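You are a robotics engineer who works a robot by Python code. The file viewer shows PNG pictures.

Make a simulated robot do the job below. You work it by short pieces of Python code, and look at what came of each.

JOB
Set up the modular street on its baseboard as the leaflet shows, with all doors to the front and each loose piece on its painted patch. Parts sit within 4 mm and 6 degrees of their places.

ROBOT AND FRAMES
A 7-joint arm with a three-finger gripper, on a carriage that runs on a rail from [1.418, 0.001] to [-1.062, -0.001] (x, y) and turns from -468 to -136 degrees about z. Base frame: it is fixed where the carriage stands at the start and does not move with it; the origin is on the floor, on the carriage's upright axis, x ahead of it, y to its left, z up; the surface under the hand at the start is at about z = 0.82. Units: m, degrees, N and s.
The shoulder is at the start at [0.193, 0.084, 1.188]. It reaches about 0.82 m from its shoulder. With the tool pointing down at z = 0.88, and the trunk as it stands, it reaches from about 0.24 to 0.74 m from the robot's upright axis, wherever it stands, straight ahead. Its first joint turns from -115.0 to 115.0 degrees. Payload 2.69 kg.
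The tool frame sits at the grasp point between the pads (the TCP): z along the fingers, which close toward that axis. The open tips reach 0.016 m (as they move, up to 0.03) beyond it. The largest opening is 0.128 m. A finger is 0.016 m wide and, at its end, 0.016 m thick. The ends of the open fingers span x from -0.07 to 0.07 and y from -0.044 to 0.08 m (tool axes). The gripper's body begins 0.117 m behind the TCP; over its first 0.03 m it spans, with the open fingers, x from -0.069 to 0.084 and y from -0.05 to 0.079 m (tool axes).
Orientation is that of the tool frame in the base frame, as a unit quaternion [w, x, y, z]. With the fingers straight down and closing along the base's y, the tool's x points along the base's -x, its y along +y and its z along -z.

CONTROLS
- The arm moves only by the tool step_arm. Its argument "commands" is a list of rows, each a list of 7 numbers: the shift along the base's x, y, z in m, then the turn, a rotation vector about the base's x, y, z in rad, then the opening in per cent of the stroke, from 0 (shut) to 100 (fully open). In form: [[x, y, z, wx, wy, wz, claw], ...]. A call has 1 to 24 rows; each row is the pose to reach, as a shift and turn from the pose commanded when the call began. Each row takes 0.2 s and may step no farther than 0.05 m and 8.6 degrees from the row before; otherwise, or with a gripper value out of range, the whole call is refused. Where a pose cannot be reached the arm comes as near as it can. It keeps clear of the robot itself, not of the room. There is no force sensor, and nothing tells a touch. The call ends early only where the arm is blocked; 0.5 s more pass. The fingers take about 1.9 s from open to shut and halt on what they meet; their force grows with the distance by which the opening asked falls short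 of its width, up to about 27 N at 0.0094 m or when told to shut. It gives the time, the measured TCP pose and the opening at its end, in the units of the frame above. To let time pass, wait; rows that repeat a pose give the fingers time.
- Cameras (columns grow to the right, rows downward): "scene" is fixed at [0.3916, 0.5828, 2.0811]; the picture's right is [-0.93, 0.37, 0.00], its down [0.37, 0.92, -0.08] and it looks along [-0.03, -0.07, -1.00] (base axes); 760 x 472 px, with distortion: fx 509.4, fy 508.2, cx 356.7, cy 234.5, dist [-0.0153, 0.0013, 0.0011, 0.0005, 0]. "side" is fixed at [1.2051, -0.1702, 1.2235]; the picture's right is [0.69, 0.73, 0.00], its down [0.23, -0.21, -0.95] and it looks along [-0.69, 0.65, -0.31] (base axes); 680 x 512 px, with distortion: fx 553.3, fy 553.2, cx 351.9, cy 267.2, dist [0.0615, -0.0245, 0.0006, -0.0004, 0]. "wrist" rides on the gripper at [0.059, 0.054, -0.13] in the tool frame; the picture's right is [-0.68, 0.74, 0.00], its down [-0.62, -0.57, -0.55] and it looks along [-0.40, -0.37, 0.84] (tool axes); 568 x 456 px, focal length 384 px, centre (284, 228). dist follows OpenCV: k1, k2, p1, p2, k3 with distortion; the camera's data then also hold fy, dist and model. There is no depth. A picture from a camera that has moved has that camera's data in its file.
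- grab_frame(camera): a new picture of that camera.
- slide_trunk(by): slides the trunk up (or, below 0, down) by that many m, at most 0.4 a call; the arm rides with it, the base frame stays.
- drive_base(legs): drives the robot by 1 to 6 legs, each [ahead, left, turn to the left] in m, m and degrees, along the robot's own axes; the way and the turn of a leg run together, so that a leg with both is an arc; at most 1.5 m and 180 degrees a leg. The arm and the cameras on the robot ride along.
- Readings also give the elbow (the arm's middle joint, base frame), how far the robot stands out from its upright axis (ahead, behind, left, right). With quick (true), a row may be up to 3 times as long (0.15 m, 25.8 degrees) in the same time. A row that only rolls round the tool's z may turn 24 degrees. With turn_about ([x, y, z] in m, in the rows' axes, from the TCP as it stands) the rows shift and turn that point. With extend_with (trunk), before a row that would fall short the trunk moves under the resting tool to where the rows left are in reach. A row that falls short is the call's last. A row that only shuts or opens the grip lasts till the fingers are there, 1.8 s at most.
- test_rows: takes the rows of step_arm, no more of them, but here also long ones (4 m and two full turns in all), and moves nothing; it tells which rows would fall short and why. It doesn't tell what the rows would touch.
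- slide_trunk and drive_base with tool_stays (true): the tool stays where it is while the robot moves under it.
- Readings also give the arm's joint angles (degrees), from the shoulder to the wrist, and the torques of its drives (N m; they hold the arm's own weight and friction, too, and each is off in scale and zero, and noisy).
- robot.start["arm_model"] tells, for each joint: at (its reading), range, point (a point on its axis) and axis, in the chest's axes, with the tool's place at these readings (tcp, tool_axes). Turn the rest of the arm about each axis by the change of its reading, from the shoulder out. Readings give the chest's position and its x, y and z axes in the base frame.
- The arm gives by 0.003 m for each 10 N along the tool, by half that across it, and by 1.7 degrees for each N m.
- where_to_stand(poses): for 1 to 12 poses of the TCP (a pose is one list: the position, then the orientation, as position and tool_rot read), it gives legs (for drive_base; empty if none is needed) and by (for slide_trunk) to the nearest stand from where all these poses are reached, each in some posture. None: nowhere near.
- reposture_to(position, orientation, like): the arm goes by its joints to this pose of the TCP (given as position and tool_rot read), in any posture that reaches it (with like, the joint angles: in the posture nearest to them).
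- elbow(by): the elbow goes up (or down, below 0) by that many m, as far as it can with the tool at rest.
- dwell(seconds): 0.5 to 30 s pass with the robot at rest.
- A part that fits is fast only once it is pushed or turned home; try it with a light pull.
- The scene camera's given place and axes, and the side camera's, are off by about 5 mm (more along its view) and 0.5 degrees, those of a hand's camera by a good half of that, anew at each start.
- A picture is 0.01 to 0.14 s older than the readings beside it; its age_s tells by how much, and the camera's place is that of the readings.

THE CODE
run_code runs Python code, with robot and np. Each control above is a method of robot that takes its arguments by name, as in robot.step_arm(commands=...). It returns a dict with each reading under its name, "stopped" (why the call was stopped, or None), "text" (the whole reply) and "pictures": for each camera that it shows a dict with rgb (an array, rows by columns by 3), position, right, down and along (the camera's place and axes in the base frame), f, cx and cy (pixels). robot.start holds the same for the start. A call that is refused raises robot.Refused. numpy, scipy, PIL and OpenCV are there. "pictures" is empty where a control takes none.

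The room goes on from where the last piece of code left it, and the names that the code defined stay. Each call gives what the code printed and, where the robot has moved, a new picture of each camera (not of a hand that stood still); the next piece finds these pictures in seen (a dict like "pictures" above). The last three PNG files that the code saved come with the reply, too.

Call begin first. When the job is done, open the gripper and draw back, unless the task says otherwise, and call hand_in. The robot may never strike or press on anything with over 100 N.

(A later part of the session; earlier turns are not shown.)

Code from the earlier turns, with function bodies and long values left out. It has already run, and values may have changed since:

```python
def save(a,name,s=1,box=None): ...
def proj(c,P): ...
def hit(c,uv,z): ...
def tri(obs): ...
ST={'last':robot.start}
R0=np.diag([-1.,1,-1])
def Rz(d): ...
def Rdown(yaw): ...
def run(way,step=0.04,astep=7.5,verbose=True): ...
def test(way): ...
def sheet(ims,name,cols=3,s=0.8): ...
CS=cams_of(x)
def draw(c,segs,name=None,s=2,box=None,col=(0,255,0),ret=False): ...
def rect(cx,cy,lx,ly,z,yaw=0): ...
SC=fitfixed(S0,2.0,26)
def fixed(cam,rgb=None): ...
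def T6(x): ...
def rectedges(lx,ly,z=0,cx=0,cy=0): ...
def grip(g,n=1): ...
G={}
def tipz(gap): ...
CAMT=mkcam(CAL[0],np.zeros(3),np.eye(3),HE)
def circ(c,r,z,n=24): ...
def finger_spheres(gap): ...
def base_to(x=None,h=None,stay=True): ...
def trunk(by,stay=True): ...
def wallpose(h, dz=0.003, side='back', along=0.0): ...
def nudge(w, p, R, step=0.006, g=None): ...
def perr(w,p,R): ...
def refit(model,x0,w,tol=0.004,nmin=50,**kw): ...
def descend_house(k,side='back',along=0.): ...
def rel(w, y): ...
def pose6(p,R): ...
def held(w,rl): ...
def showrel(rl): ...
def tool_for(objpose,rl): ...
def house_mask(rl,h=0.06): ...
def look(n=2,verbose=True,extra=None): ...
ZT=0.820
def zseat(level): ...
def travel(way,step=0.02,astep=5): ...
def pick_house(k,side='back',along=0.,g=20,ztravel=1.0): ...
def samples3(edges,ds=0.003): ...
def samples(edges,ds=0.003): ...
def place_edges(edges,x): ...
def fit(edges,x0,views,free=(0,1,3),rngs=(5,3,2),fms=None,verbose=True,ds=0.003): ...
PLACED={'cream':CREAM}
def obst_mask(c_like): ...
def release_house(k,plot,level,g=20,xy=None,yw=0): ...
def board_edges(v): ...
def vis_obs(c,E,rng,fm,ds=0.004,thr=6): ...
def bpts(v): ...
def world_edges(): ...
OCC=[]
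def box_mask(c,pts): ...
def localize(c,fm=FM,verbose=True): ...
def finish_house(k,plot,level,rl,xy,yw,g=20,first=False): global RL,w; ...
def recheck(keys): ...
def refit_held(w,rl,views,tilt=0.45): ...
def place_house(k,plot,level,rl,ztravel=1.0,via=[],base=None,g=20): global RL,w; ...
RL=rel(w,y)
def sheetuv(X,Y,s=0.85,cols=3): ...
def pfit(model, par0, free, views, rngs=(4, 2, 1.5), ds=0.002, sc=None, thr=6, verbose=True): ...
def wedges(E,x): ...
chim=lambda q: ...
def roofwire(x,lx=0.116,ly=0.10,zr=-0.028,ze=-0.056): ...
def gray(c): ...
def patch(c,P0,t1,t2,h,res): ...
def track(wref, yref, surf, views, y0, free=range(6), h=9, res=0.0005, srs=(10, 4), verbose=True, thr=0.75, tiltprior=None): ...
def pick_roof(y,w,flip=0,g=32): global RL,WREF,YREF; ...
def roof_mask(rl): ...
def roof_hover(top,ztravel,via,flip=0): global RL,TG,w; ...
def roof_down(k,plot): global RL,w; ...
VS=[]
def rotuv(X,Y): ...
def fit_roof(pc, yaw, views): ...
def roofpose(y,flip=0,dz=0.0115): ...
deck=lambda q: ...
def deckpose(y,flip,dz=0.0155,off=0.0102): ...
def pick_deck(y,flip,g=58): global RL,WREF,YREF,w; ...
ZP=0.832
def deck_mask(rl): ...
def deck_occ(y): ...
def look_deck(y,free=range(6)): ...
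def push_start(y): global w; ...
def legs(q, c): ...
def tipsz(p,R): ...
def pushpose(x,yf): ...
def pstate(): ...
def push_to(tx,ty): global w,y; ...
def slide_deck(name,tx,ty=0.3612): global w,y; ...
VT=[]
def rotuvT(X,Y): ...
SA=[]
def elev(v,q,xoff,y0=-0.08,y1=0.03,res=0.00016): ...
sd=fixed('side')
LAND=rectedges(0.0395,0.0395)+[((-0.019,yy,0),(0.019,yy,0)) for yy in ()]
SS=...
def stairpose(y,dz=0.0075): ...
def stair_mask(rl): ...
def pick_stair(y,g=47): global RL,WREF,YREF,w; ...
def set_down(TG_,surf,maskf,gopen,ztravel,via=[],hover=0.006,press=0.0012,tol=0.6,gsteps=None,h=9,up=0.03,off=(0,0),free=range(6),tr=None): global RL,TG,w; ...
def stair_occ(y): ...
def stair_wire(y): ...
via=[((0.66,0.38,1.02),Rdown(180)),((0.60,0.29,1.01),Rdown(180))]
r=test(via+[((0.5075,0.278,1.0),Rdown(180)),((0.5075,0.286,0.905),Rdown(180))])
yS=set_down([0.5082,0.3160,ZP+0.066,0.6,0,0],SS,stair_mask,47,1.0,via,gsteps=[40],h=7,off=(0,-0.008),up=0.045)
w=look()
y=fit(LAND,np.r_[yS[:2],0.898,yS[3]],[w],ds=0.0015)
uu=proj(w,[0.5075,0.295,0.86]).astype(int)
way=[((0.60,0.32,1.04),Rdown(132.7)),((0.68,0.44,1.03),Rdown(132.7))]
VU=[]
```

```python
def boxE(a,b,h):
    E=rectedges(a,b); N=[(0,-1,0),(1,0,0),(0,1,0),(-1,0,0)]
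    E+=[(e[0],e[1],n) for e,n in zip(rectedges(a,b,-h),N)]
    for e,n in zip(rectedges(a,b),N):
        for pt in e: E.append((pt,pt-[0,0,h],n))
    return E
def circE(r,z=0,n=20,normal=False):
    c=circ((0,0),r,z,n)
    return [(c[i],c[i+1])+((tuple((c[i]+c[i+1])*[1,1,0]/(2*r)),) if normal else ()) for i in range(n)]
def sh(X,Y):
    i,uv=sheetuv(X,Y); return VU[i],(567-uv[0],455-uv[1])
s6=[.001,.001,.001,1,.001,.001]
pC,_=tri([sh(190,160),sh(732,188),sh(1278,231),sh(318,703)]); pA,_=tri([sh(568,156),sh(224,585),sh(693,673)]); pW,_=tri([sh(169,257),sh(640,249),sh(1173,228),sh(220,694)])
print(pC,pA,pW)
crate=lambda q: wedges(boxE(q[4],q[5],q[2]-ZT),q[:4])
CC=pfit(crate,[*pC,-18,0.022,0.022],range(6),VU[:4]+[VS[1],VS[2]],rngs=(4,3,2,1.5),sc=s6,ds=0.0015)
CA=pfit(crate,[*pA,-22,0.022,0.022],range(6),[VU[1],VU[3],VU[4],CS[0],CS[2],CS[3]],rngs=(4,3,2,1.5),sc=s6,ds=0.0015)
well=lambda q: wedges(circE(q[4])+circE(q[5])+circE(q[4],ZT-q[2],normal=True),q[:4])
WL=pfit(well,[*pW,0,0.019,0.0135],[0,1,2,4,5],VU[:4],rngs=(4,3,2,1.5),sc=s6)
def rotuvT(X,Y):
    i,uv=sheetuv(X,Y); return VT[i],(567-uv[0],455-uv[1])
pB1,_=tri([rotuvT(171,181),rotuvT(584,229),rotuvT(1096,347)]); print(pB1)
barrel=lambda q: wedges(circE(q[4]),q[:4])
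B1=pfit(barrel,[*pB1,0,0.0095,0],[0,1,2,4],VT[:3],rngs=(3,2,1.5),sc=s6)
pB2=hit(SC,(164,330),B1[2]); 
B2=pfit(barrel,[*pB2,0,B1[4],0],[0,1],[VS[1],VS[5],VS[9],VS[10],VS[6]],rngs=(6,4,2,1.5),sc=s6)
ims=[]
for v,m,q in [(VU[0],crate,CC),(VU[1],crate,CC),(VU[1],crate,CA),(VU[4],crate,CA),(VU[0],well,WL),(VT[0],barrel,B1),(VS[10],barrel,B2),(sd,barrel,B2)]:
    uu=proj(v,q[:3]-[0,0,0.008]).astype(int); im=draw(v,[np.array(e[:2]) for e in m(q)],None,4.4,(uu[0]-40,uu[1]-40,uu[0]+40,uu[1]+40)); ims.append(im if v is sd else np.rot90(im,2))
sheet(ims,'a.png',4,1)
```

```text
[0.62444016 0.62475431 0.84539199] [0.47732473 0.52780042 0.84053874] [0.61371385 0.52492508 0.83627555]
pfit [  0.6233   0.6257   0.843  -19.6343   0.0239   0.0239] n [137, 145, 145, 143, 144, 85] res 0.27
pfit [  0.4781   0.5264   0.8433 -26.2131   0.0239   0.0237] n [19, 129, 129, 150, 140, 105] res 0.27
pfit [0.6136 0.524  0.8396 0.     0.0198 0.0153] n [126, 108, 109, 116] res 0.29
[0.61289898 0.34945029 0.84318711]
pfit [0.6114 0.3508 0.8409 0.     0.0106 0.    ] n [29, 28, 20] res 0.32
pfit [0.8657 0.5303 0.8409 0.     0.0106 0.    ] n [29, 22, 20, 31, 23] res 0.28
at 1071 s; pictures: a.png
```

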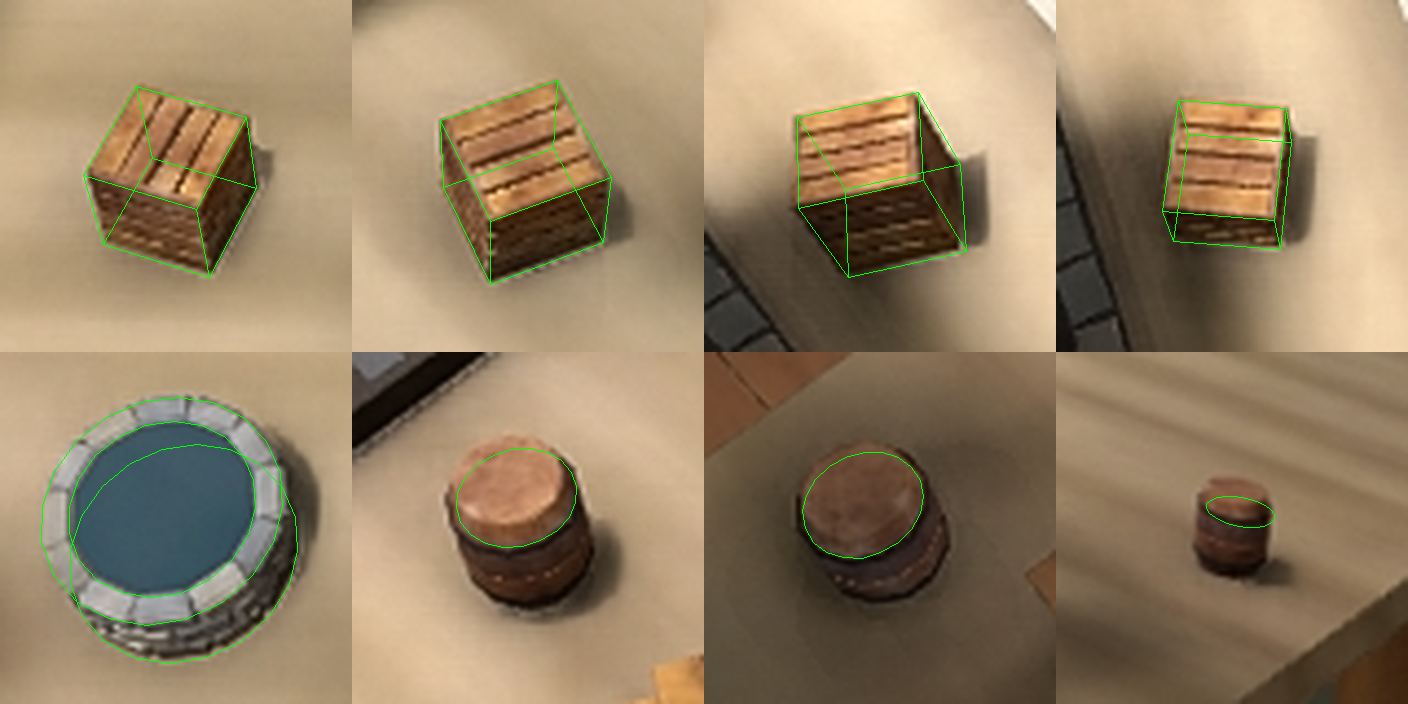

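```python
def knuckle(q,gap,a):
    R=gap/2+0.008; e=np.array([np.cos(np.radians(a)),np.sin(np.radians(a)),0]); t=np.array([-e[1],e[0],0]); z=np.array([0,0,1.])
    c=e*(R+q[0])+z*(tipz(gap)-q[1]); out=[]
    for s_ in (-1,1):
        out.append(np.array([c+t*s_*q[3]+q[2]*(e*np.cos(b)+z*np.sin(b)) for b in np.linspace(0,2*np.pi,25)]))
    return out
kq=[0.0065,0.035,0.0075,0.0095]
ims=[]
for g in (25,100):
    w_,sd_,gap=G[g]; k=dict(CAMT); k['rgb']=w_['rgb']
    for a in (330,90,210):
        cs_=knuckle(kq,gap,a); uu=proj(k,cs_[0].mean(0)/2+cs_[1].mean(0)/2).astype(int)
        ims.append(draw(k,cs_,None,3.8,(uu[0]-55,uu[1]-50,uu[0]+55,uu[1]+50)))
sheet(ims,'a.png',3,1)
barrel=lambda q: wedges(circE(q[4])+circE(q[5],ZT-q[2]+0.004,normal=True),q[:4])
B1=pfit(barrel,[0.6128,0.3497,0.848,0,0.0092,0.0112],[0,1,2,4,5],VT[:3]+[VU[3]],rngs=(2,2,1.5),sc=s6)
B2=pfit(barrel,[0.8645,0.529,*B1[2:]],[0,1],[VS[1],VS[5],VS[9],VS[10],VS[6]],rngs=(3,2,1.5),sc=s6)
ims=[]; sd=fixed('side')
for v,m,q in [(VT[0],barrel,B1),(sd,barrel,B1),(VS[10],barrel,B2),(sd,barrel,B2)]:
    uu=proj(v,q[:3]-[0,0,0.012]).astype(int); im=draw(v,[np.array(e[:2]) for e in m(q)],None,5.8,(uu[0]-30,uu[1]-30,uu[0]+30,uu[1]+30)); ims.append(im if v is sd else np.rot90(im,2))
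sheet(ims,'b.png',4,1)
```

```text
pfit [0.6125 0.3498 0.8488 0.     0.0096 0.0112] n [54, 50, 43, 56] res 0.29
pfit [0.8638 0.53   0.8488 0.     0.0096 0.0112] n [37, 49, 58, 54, 50] res 0.35
at 1071 s; pictures: a.png, b.png
```

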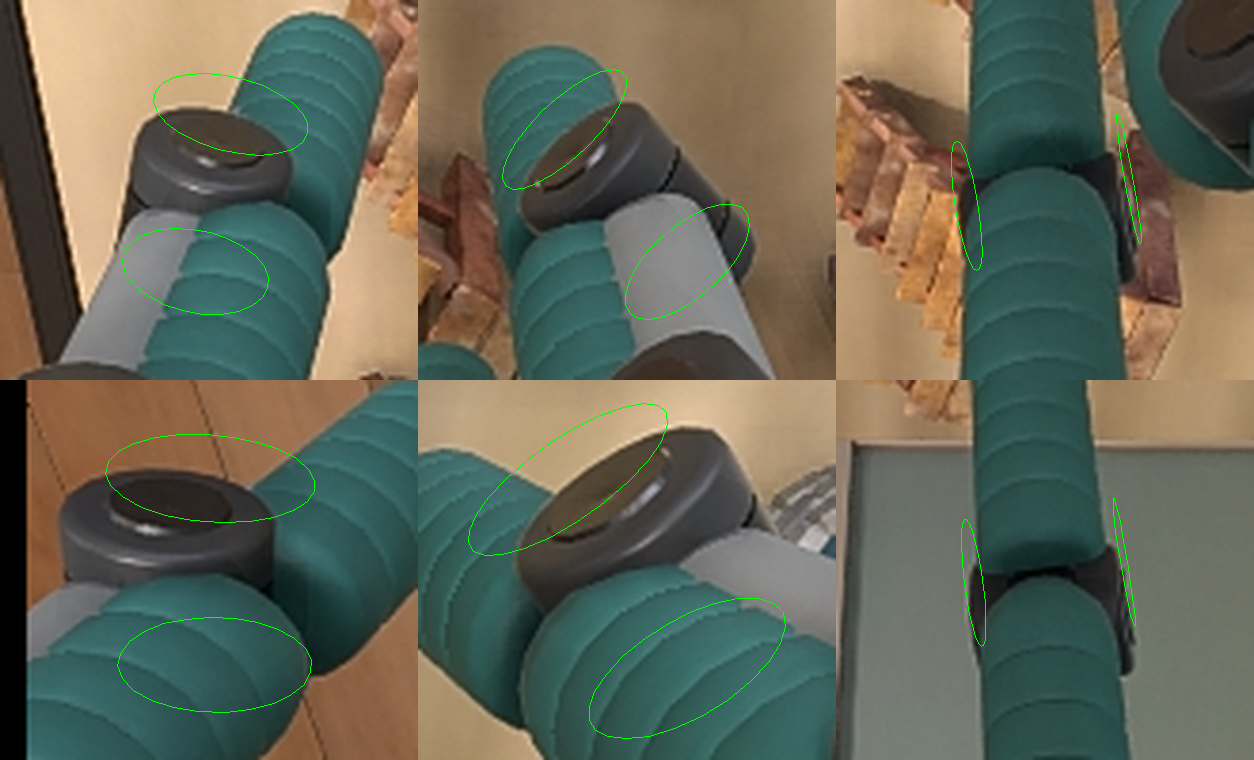

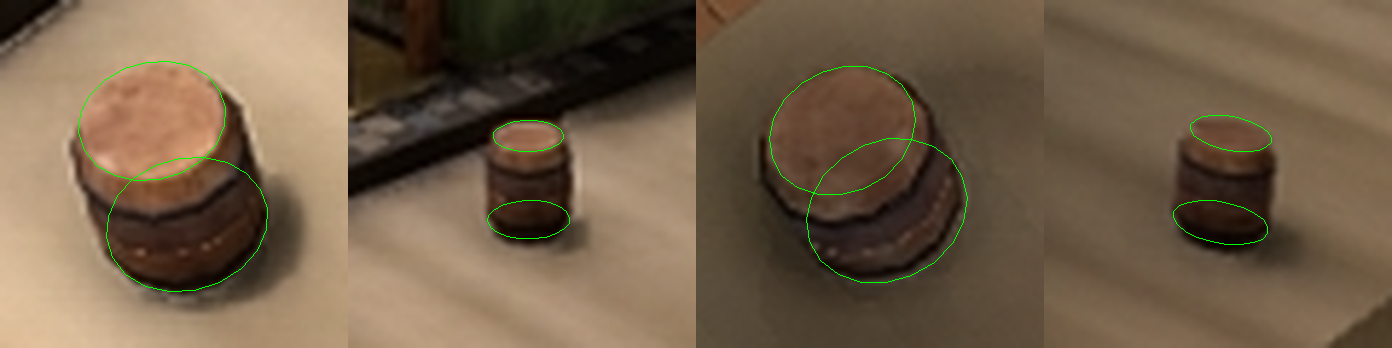

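```python
WELL=circE(0.0198,n=24)+circE(0.0153,n=24)+circE(0.0198,-0.0196,n=24,normal=True)
BARREL=circE(0.0096,n=20)+circE(0.0112,-0.0248,n=20,normal=True)
def pick_small(model,y,yaw,g,gcl,off=(0,0),free=(0,1),ztravel=0.97,tip=0.0045,nmin=10,via=[],gexp=None):
    global RL,WREF,YREF,w
    y=np.r_[y[:4],0,0]; zt=ZT+tip+0.0297
    pose=lambda y: (np.r_[y[:2],zt]+Rz(yaw if 3 not in free else y[3]+dyaw)@np.r_[off,0],Rdown(yaw if 3 not in free else y[3]+dyaw))
    dyaw=yaw-y[3]
    p,R=pose(y)
    travel(list(via)+[(np.r_[p[:2],ztravel],R,g)]); run([(p+[0,0,0.06],R,g,0.01)],verbose=False)
    w=look(verbose=False); y=refit(model,y,w,nmin=nmin,free=free,rngs=(4,3,2))
    for dz in (0.032,0.010,0.0):
        p,R=pose(y); nudge(w,p+[0,0,dz],R,0.005)
        w=look(verbose=False); y=refit(model,y,w,nmin=nmin,free=free,rngs=(4,3,2)); p,R=pose(y); print('err',perr(w,p+[0,0,dz],R))
    WREF,YREF=w,y
    for g_ in gcl: r=grip(g_,1)
    r=grip(gcl[-1],1); print('gap',r['finger_gap'])
    if gexp and abs(r['finger_gap']-gexp)>0.004: raise RuntimeError('odd gap')
    w=look(verbose=False); y1=fit(model,y,[w],free=free,ds=0.0015); RL=rel(w,y1); showrel(RL)
    run([(ST['p']+[0,0,0.015],None,None,0.003)],verbose=False)
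    w=look(verbose=False); y1=fit(model,held(w,RL),[w],free=free,ds=0.0015,rngs=(3,2)); RL=rel(w,y1); showrel(RL); print('gap',w['gap'])
    uu=proj(w,y1[:3]).astype(int); draw(w,place_edges(model,y1),'a.png',4,(uu[0]-100,uu[1]-90,uu[0]+100,uu[1]+80))
travel([((0.62,0.54,1.06),Rdown(180),42)])
pick_small(WELL,WL,180,42,[33,20],gexp=0.040)
```

```text
t 1072.4 p [0.619, 0.5402, 1.058] yaw -179.8 z [-0.004  0.004 -1.   ] gap 0.0534 q [38.3, -51.3, 25.5, 100.3, -17.1, 63.2, -92.4] base [0.621, -0.001, 91.7] 
t 1073.8 p [0.6128, 0.5248, 0.9677] yaw -179.7 z [-0.     0.004 -1.   ] gap 0.0534 q [41.0, -56.3, 35.0, 109.6, -10.8, 41.0, -83.5] base [0.621, -0.001, 91.7] 
fit [0.613  0.5237 0.8396] [0. 0. 0.] n [105] res 0.47
fit [0.6134 0.5234 0.8396] [0. 0. 0.] n [106] res 0.44
err (array([ 0.2, -1.1,  0.1]), array([-0.  , -0.06, -0.23]))
fit [0.6132 0.5239 0.8396] [0. 0. 0.] n [94] res 0.52
err (array([ 0.1,  0.6, -1.4]), array([-0.03, -0.01, -0.2 ]))
fit [0.6132 0.5243 0.8396] [0. 0. 0.] n [89] res 0.61
err (array([ 0. , -1.1,  0.7]), array([-0.19,  0.03,  0.14]))
gap 0.0358
Traceback (most recent call last):
  File "code79", line 24, in <module>
    pick_small(WELL,WL,180,42,[33,20],gexp=0.040)
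    ~~~~~~~~~~^^^^^^^^^^^^^^^^^^^^^^^^^^^^^^^^^^^
  File "code79", line 18, in pick_small
    if gexp and abs(r['finger_gap']-gexp)>0.004: raise RuntimeError('odd gap')
                                                 ^^^^^^^^^^^^^^^^^^^^^^^^^^^^^
RuntimeError: odd gap
at 1084 s; pictures: scene, wrist, side
```

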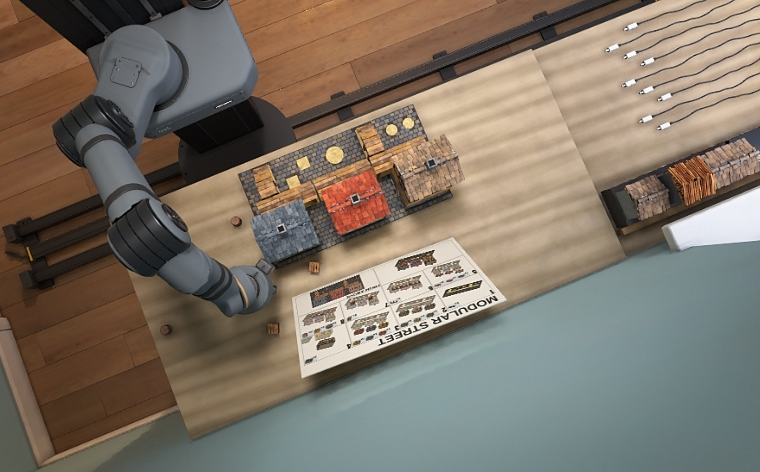

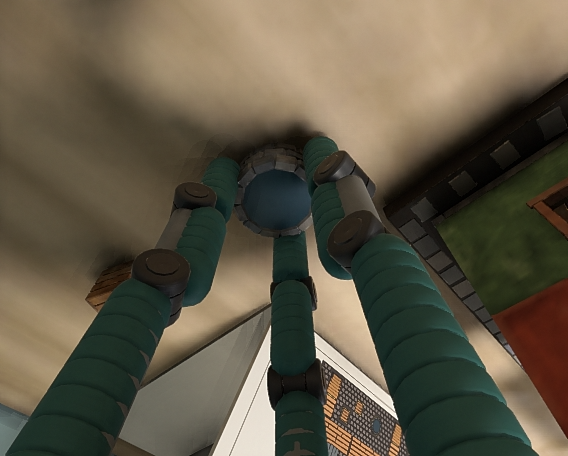

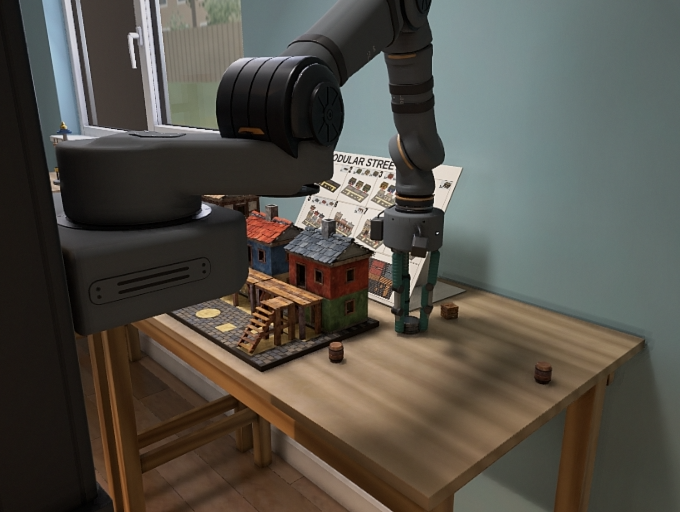

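```python
y=YREF; w=look(verbose=False); y1=fit(WELL,y,[w],free=(0,1),ds=0.0015); RL=rel(w,y1); showrel(RL)
run([(ST['p']+[0,0,0.02],None,None,0.003)],verbose=False)
w=look(verbose=False); y1=fit(WELL,held(w,RL),[w],free=(0,1),ds=0.0015,rngs=(3,2)); RL=rel(w,y1); showrel(RL); print('gap',w['gap'])
uu=proj(w,y1[:3]).astype(int); draw(w,place_edges(WELL,y1),'a.png',4,(uu[0]-100,uu[1]-90,uu[0]+100,uu[1]+80));
```

```text
fit [0.6128 0.5245 0.8396] [0. 0. 0.] n [44] res 0.56
rel [-0.5 -1.3 15.4] [179.86   0.19  -0.03]
fit [0.611  0.525  0.8601] [-0.04 -0.01 -0.01] n [41] res 0.39
rel [-0.7 -1.3 15.4] [179.86   0.19  -0.03]
gap 0.0358
at 1087 s; pictures: scene, wrist, side, a.png
```

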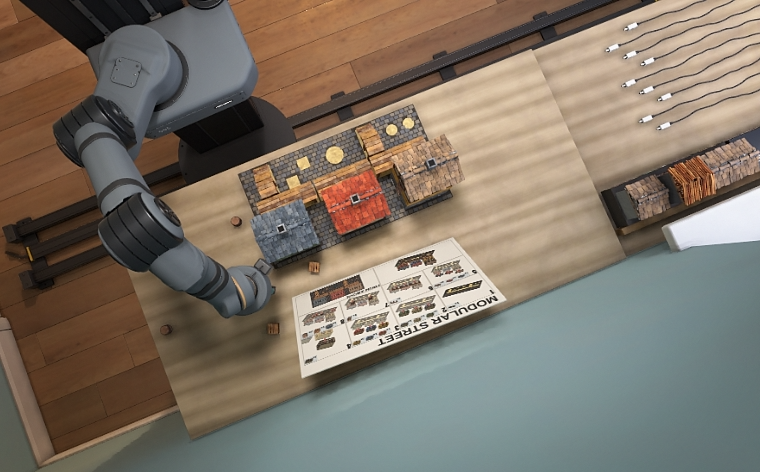

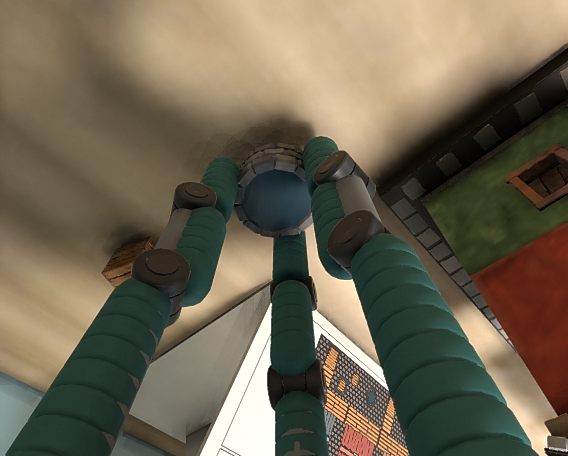

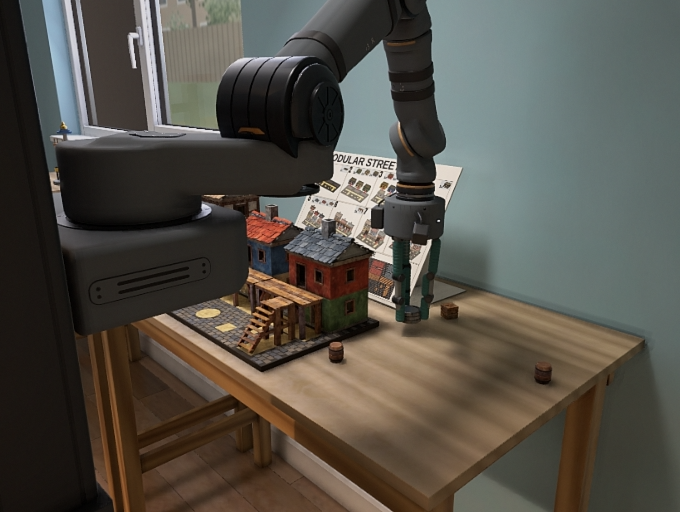

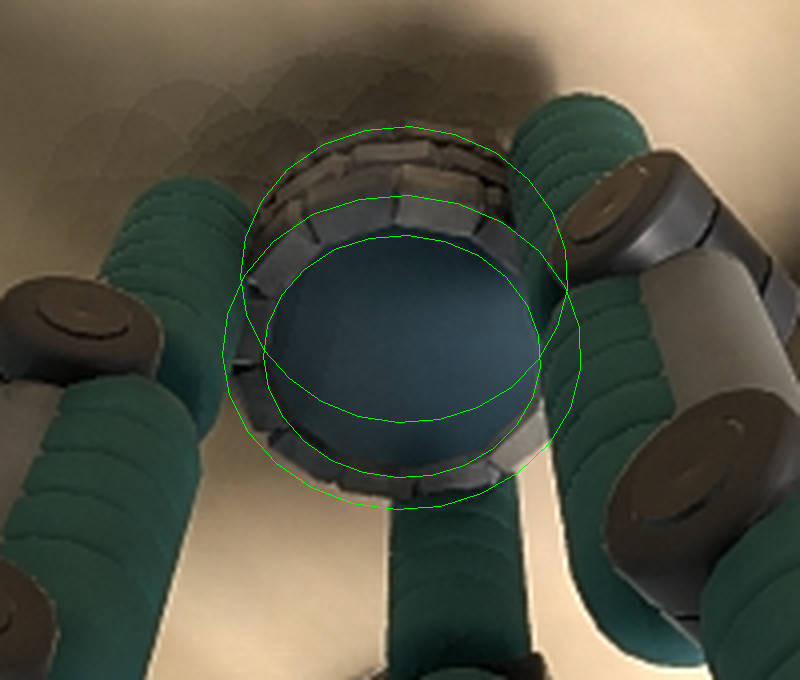

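```python
RL=(np.array([0,0,RL[0][2]]),R0.T@Rz(180))
def small_mask(r,h):
    return lambda rl: box_mask(CAMT,np.r_[rect(0,0,2*r,2*r,0.001),rect(0,0,2*r,2*r,-h)]@rl[1].T+rl[0])
run([(ST['p']+[0.01,0,0.06],None,None,0.01),((0.65,0.50,1.02),None,None,0.015)],verbose=False)
base_to(0.74,105)
via=[((0.64,0.42,1.02),Rdown(180)),((0.56,0.30,1.0),Rdown(180)),((0.42,0.285,0.99),Rdown(180))]
r=test(via+[((0.3275,0.2872,0.96),Rdown(180)),((0.3275,0.2872,0.866),Rdown(180))]); assert 'every row' in r['text']
y=set_down([0.3275,0.2872,0.8396+0.012,0,0,0],None,small_mask(0.022,0.02),40,0.96,via,gsteps=[31],tr=lambda w,y0:y0,up=0.035)
run([(ST['p']+[0,0,0.04],None,None,0.01)],verbose=False)
w=look(verbose=False); y=fit(WELL,y,[w],free=(0,1),ds=0.0015); PLACED['well']=y.copy(); OCC.append(np.r_[rect(y[0],y[1],0.044,0.044,ZP),rect(y[0],y[1],0.044,0.044,ZP+0.02)])
uu=proj(w,y[:3]).astype(int); draw(w,[circ((0.3275,0.2872),0.022,ZP)],'a.png',5,(uu[0]-70,uu[1]-70,uu[0]+70,uu[1]+60));
```

```text
t 1094.8 p [0.6488, 0.4974, 1.0193] yaw -179.8 z [ 0.    -0.002 -1.   ] gap 0.0358 q [43.4, -54.6, 25.4, 112.2, -12.9, 49.6, -76.9] base [0.7437, 0.0038, 105.2] 
every row is in reach
t 1100.7 p [0.3286, 0.2892, 0.9591] yaw -179.8 z [-0.004 -0.    -1.   ] gap 0.0358 q [10.2, -74.1, 40.4, 99.5, -12.1, 46.4, -23.2] base [0.7437, 0.0038, 105.2] 
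fix n 106 82 res 0.25 d(prior) [-0.6 -0.4 -0.1] [-0.05  0.04  0.04] d(cmd) [-0.3  2.3 -0.2]
rel [-0.  -0.  15.4] [180.   0.   0.]
 hover 182 (array([ 0.5, -0.5,  0.6]), array([-0.15,  0.06, -0.33]))
seat 0.8516
fit [0.3284 0.2872 0.8521] [-0.33 -0.15  0.03] n [146] res 0.33
at 1114 s; pictures: scene, wrist, side, a.png
```

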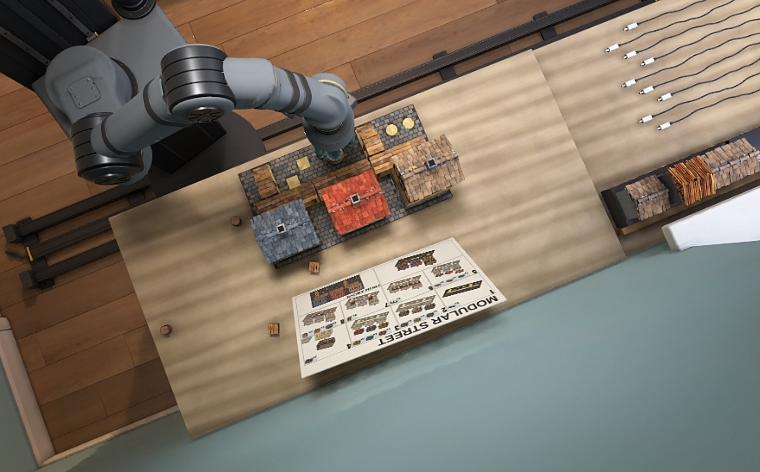

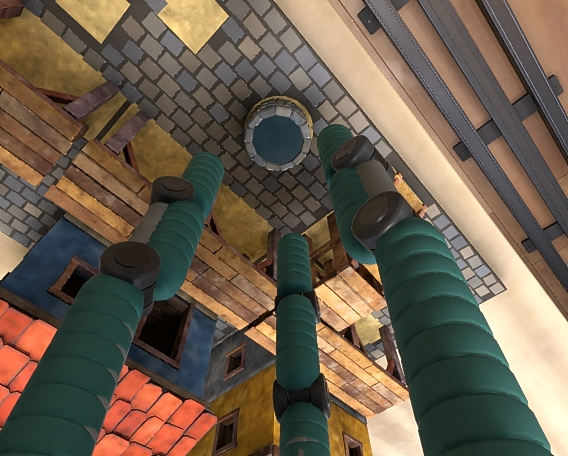

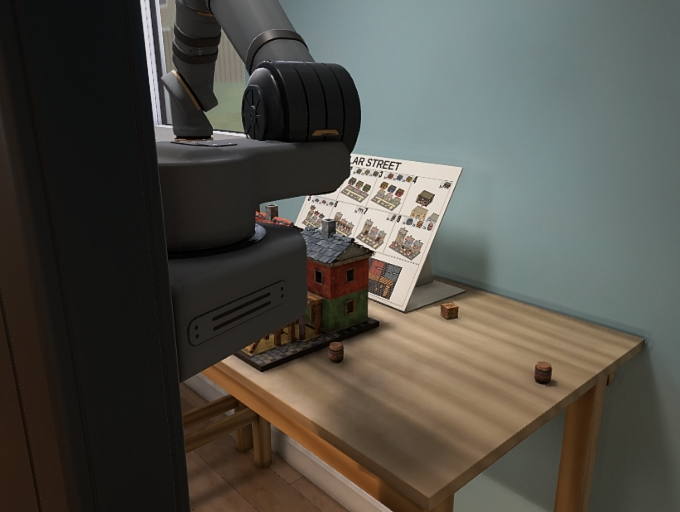

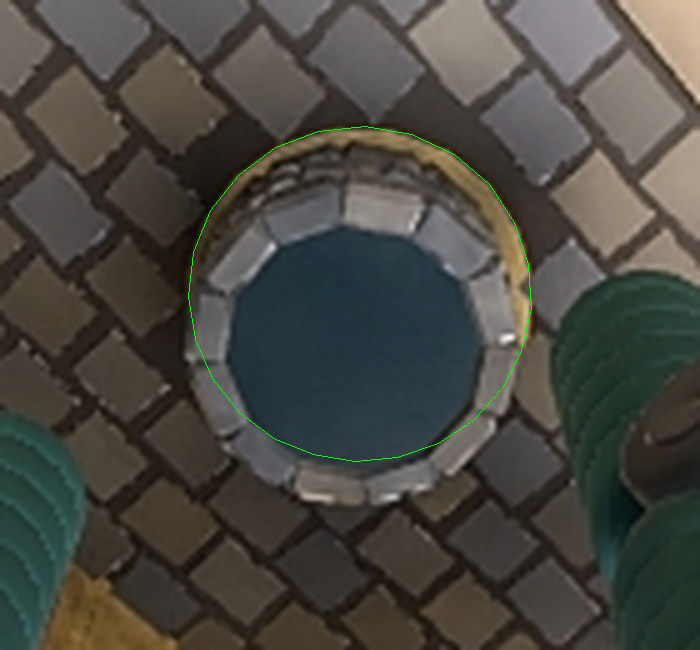

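```python
import inspect
from PIL import Image
sc_=fixed('scene'); sd_=fixed('side'); w=look()
Image.fromarray(sc_['rgb']).resize((1520,944),Image.LANCZOS).save('a.png')
Image.fromarray(sd_['rgb']).resize((1360,1024),Image.LANCZOS).save('b.png')
Image.fromarray(w['rgb']).resize((1136,912),Image.LANCZOS).save('c.png')
print(CC,CA,B1,B2)
```

```text
fix n 112 83 res 0.26 d(prior) [-1.4  0.5 -0.2] [-0.01  0.1  -0.05] d(cmd) [-0.   1.8  0.4]
[  0.62330531   0.62568457   0.84298717 -19.6342816    0.023921     0.02390741] [  0.47812991   0.52642968   0.84327019 -26.21310564   0.02387087   0.02370585] [0.61251442 0.34977545 0.84883248 0.         0.00956199 0.01124712] [0.86377183 0.53000444 0.84883248 0.         0.00956199 0.01124712]
at 1115 s; pictures: scene, wrist, side, a.png, b.png, c.png
```

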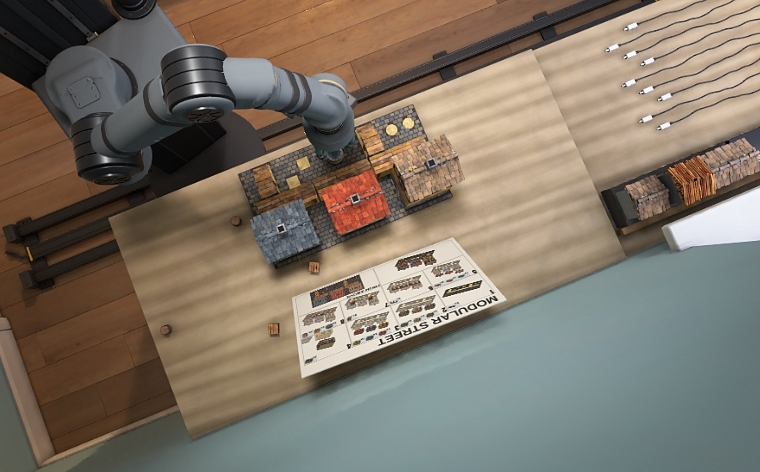

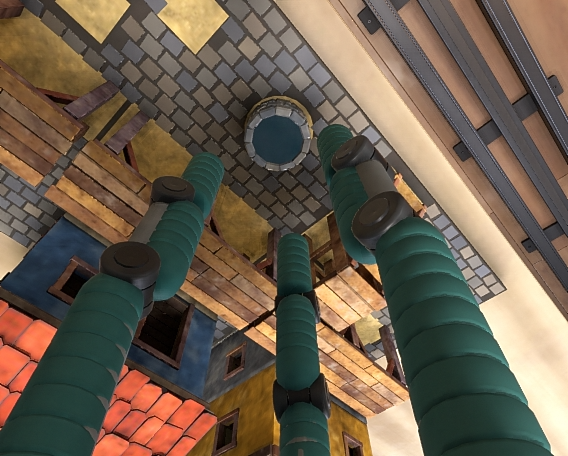

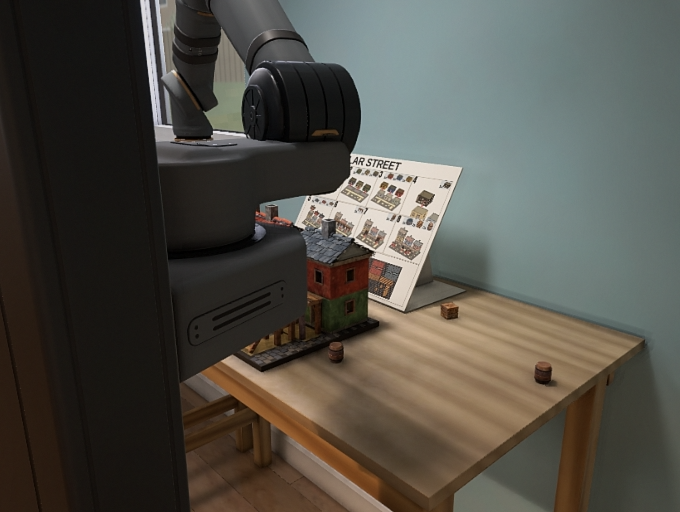

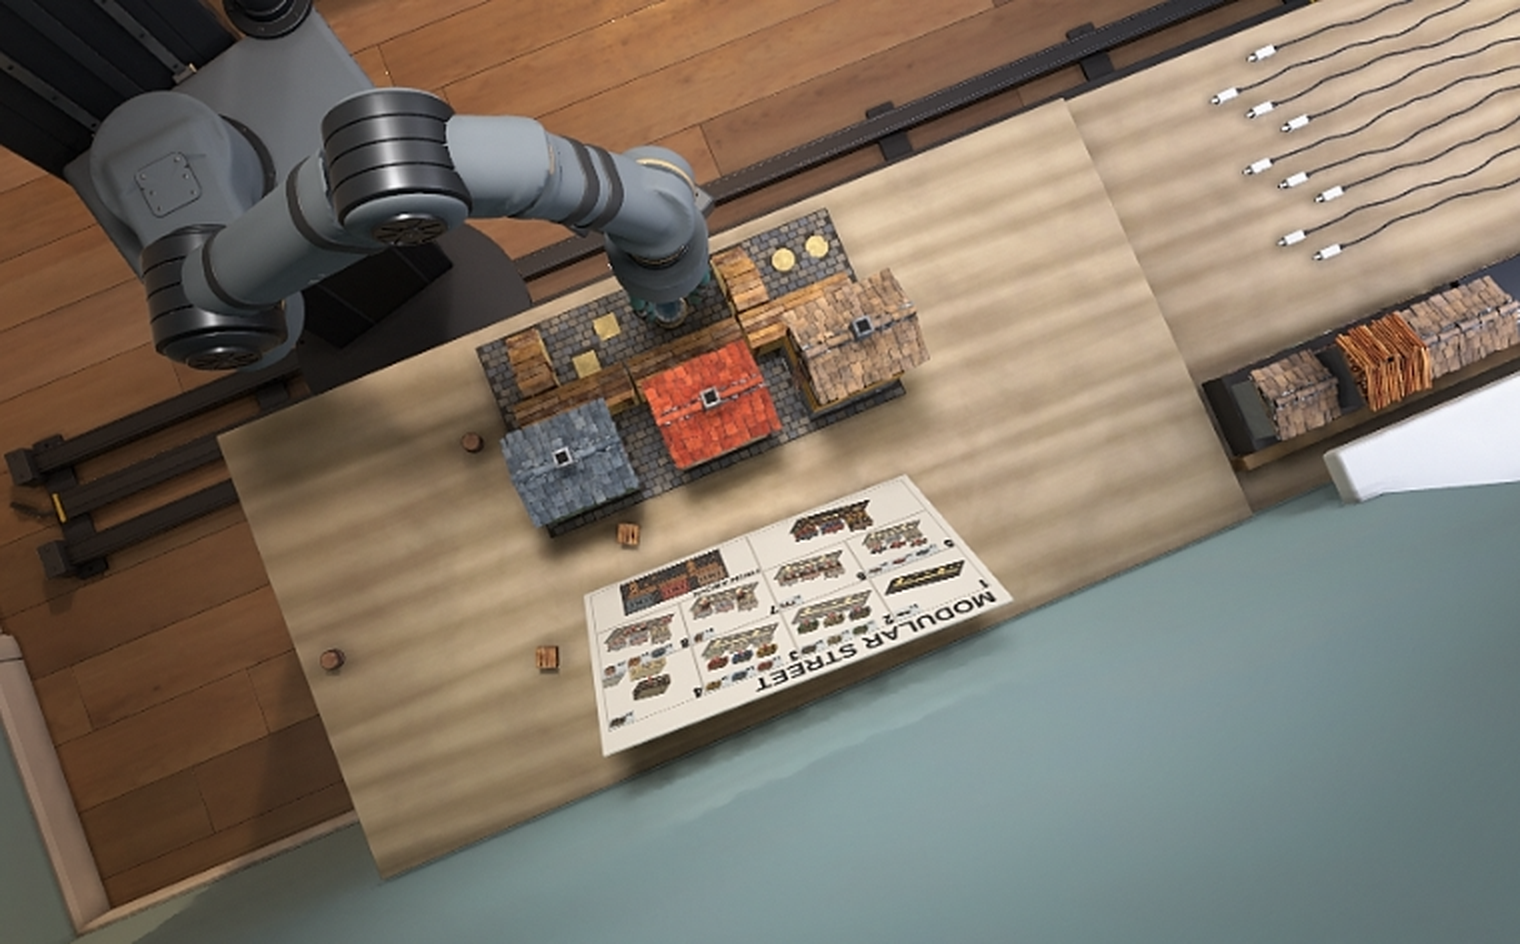

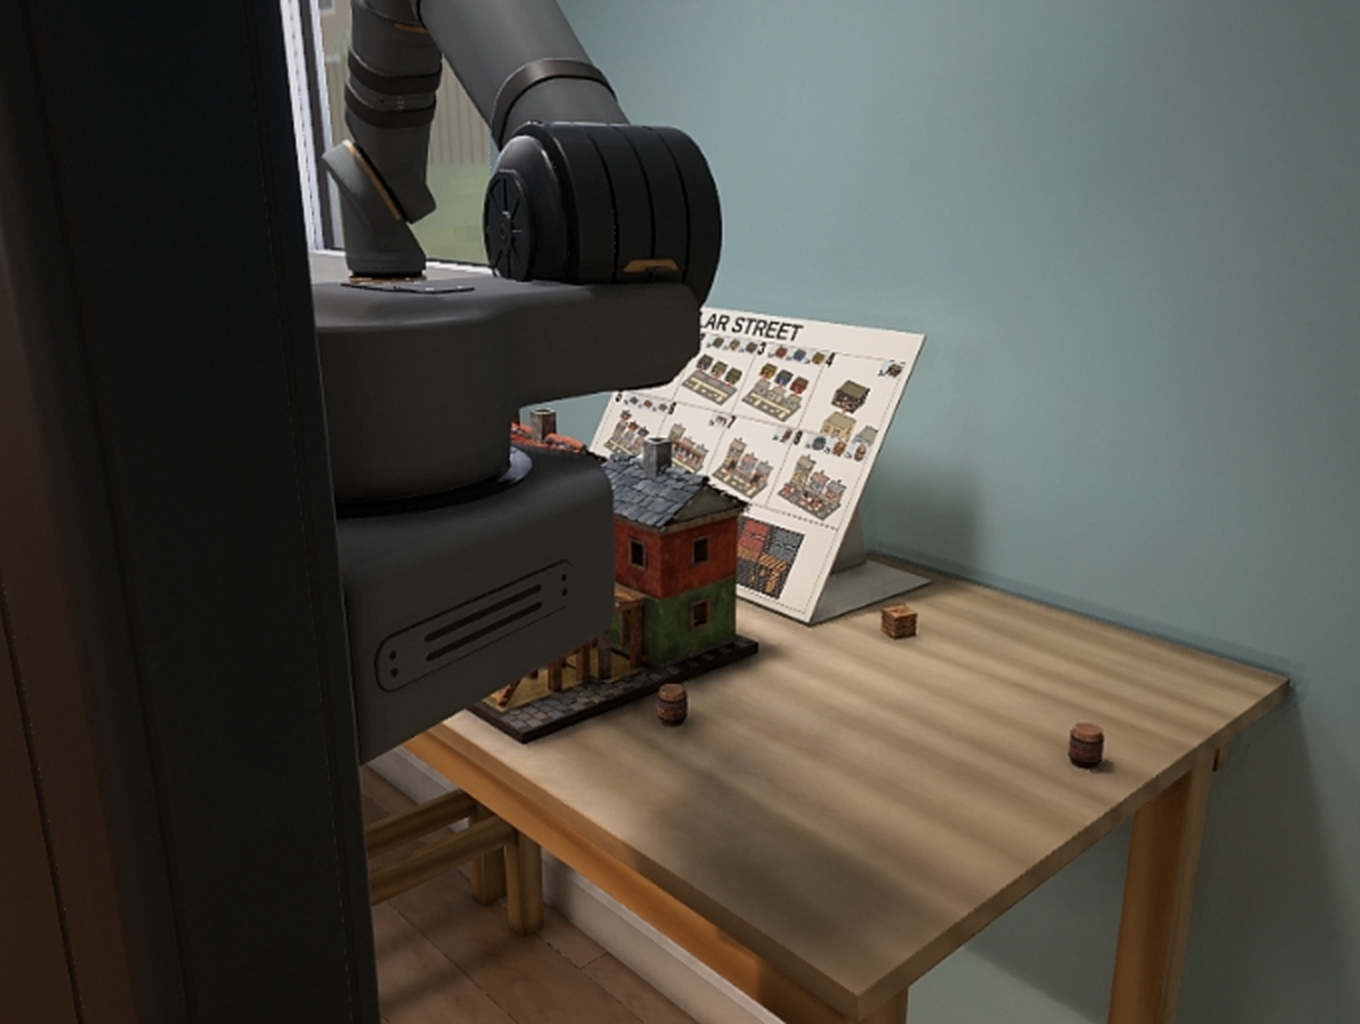

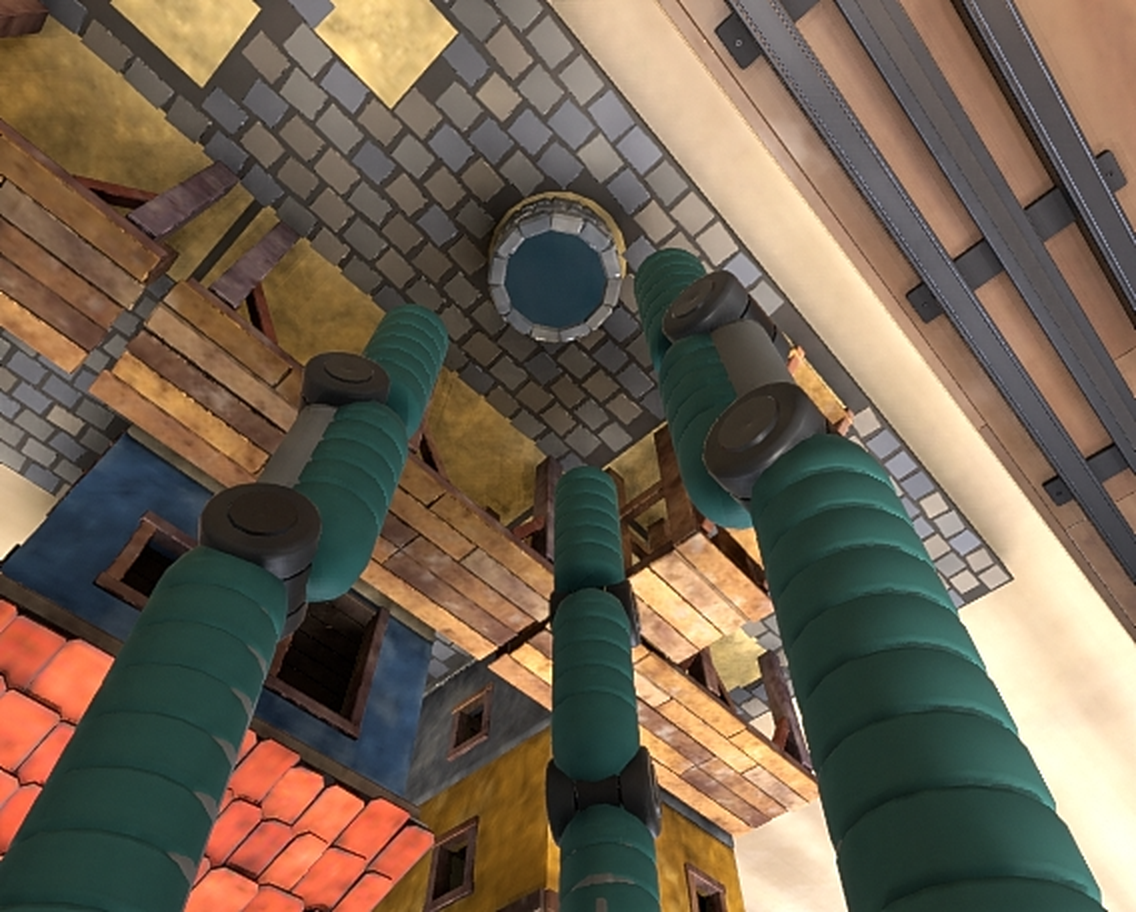

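```python
CRATE=boxE(0.024,0.024,0.023)
travel([(np.array([0.328,0.287,1.0]),Rdown(180),40),(np.array([0.36,0.29,1.11]),Rdown(180),33)])
base_to(0.86,105)
way=[(np.array([0.45,0.33,1.11]),Rdown(190),33),(np.array([0.645,0.55,1.11]),Rdown(245),33),(np.array([0.634,0.622,1.0]),Rdown(250.4),33),(np.array([0.634,0.622,0.854]),Rdown(250.4),33)]
r=test(way); print(r['text'])
```

```text
t 1117.2 p [0.3607, 0.2917, 1.1094] yaw -179.9 z [-0.006 -0.    -1.   ] gap 0.042 q [6.0, -67.9, 18.2, 97.9, -20.9, 74.9, -34.2] base [0.7437, 0.0038, 105.2] 
t 1120.7 p [0.361, 0.2912, 1.11] yaw -179.8 z [-0.002 -0.    -1.   ] gap 0.042 q [-11.0, -51.2, 33.6, 72.1, -25.8, 88.3, -38.7] base [0.8572, 0.0039, 105.4] 
every row is in reach
every row is in reach
at 1121 s; pictures: scene, wrist, side
```

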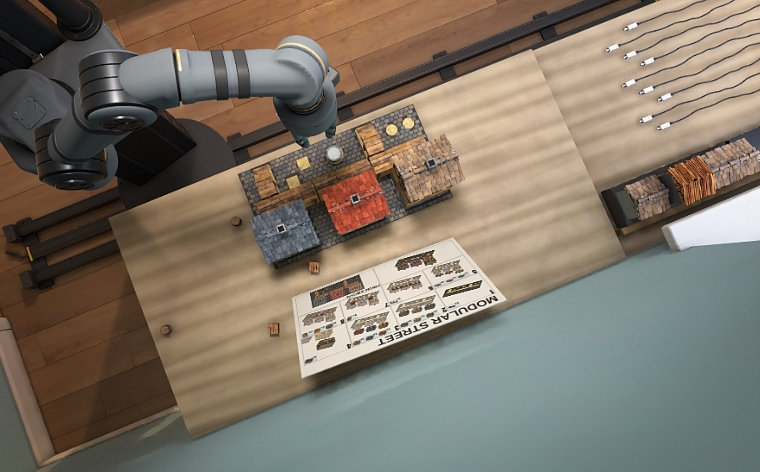

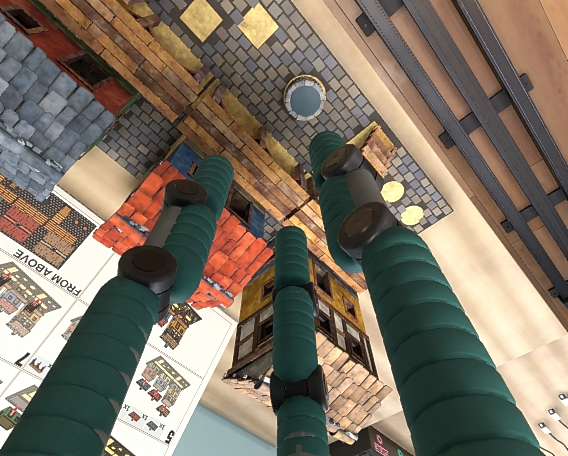

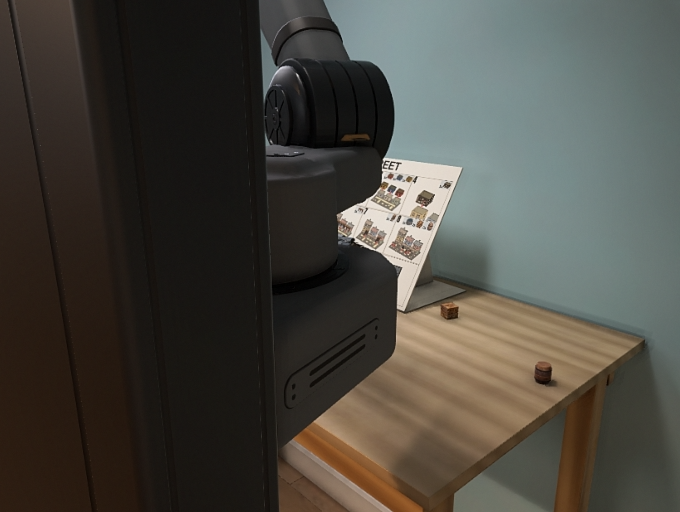

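```python
travel(way[:3]); run([(np.array([0.634,0.622,0.915]),Rdown(250.4),33,0.01)])
w=look(); y=fit(CRATE,np.r_[CC[:4],0,0],[w],free=(0,1,3),rngs=(6,4,2),ds=0.0015)
uu=proj(w,y[:3]).astype(int); draw(w,place_edges(CRATE,y),'a.png',4,(uu[0]-100,uu[1]-90,uu[0]+100,uu[1]+80))
```

```text
t 1127.1 p [0.635, 0.6216, 0.9994] yaw -109.8 z [ 0.001 -0.002 -1.   ] gap 0.042 q [20.3, -33.8, 49.8, 68.3, -20.4, 73.1, -151.9] base [0.8573, 0.0039, 105.4] 
t 1129.3 p [0.6343, 0.6206, 0.9144] yaw -109.8 z [ 0.001 -0.002 -1.   ] gap 0.042 q [23.4, -37.7, 59.5, 69.3, -16.2, 60.0, -146.7] base [0.8572, 0.0039, 105.4] 
fix n 15 47 res 0.50 d(prior) [1.6 2.  0.7] [-0.02 -0.01 -0.22] d(cmd) [2.1 1.1 0.3]
fit [0.6243 0.6263 0.843 ] [-19.69   0.     0.  ] n [137] res 0.23
at 1130 s; pictures: scene, wrist, side, a.png
```

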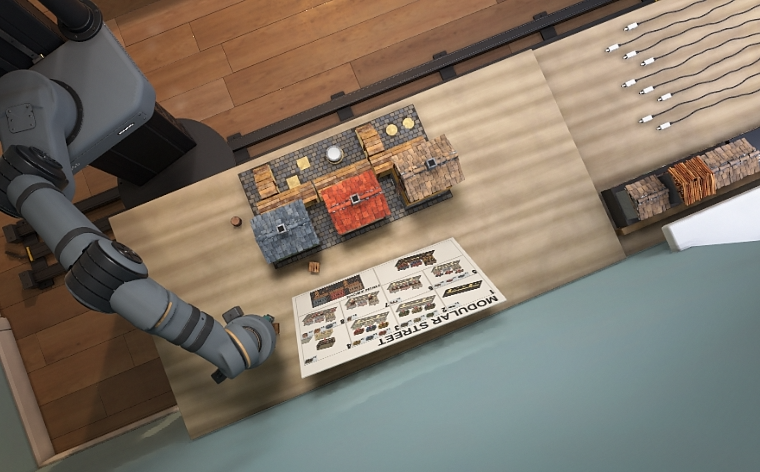

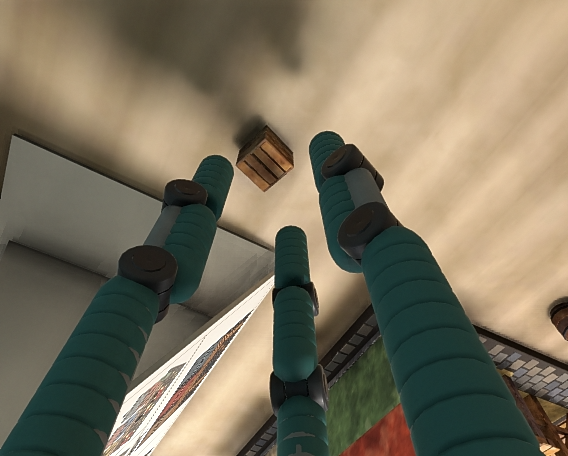

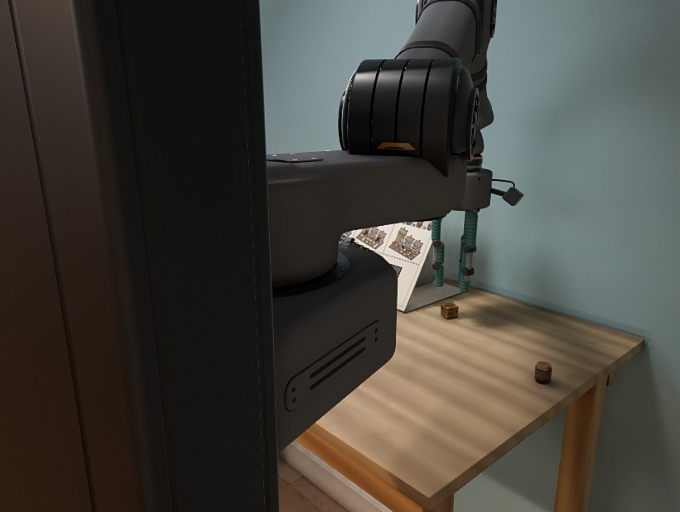

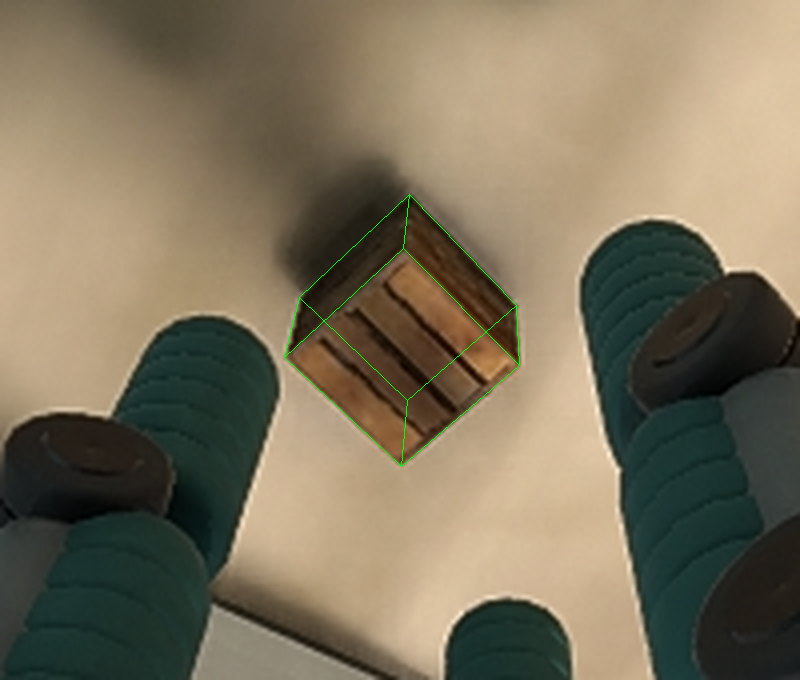

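```python
pick_small(CRATE,y,y[3]+270,33,[27,23,17],off=(0,0.0115),free=(0,1,3),ztravel=0.915,tip=0.0045,nmin=12)
print(robot.dwell(seconds=0.5)['finger_gap'])
```

```text
t 1130.1 p [0.6356, 0.623, 0.9139] yaw -109.8 z [ 0.  0. -1.] gap 0.042 q [23.4, -37.6, 59.5, 69.1, -16.2, 60.1, -146.9] base [0.8572, 0.0039, 105.4] 
fit [0.6241 0.6265 0.843 ] [-19.63   0.     0.  ] n [66] res 0.23
fit [0.6234 0.6273 0.843 ] [-20.25   0.     0.  ] n [59] res 0.22
err (array([ 0.5, -0. ,  0. ]), array([-0.03, -0.05,  0.9 ]))
fit [0.623  0.6259 0.843 ] [-19.61   0.     0.  ] n [58] res 0.27
err (array([-0.7, -1.5, -1.3]), array([ 0.02, -0.05, -0.66]))
fit [0.6235 0.6255 0.843 ] [-19.41   0.     0.  ] n [51] res 0.27
err (array([-0.2,  0.4,  0.1]), array([ 0.01, -0.01, -0.29]))
gap 0.0284
fit [0.6238 0.6253 0.843 ] [-19.67   0.     0.  ] n [69] res 0.22
rel [ -0.4 -10.9  11.3] [90.03 -0.01  0.01]
fit [0.6229 0.6254 0.8587] [-19.27   0.03  -0.03] n [67] res 0.26
rel [ -0.5 -10.9  11.3] [90.47 -0.01  0.01]
gap 0.0284
0.0284
at 1147 s; pictures: scene, wrist, side, a.png
```

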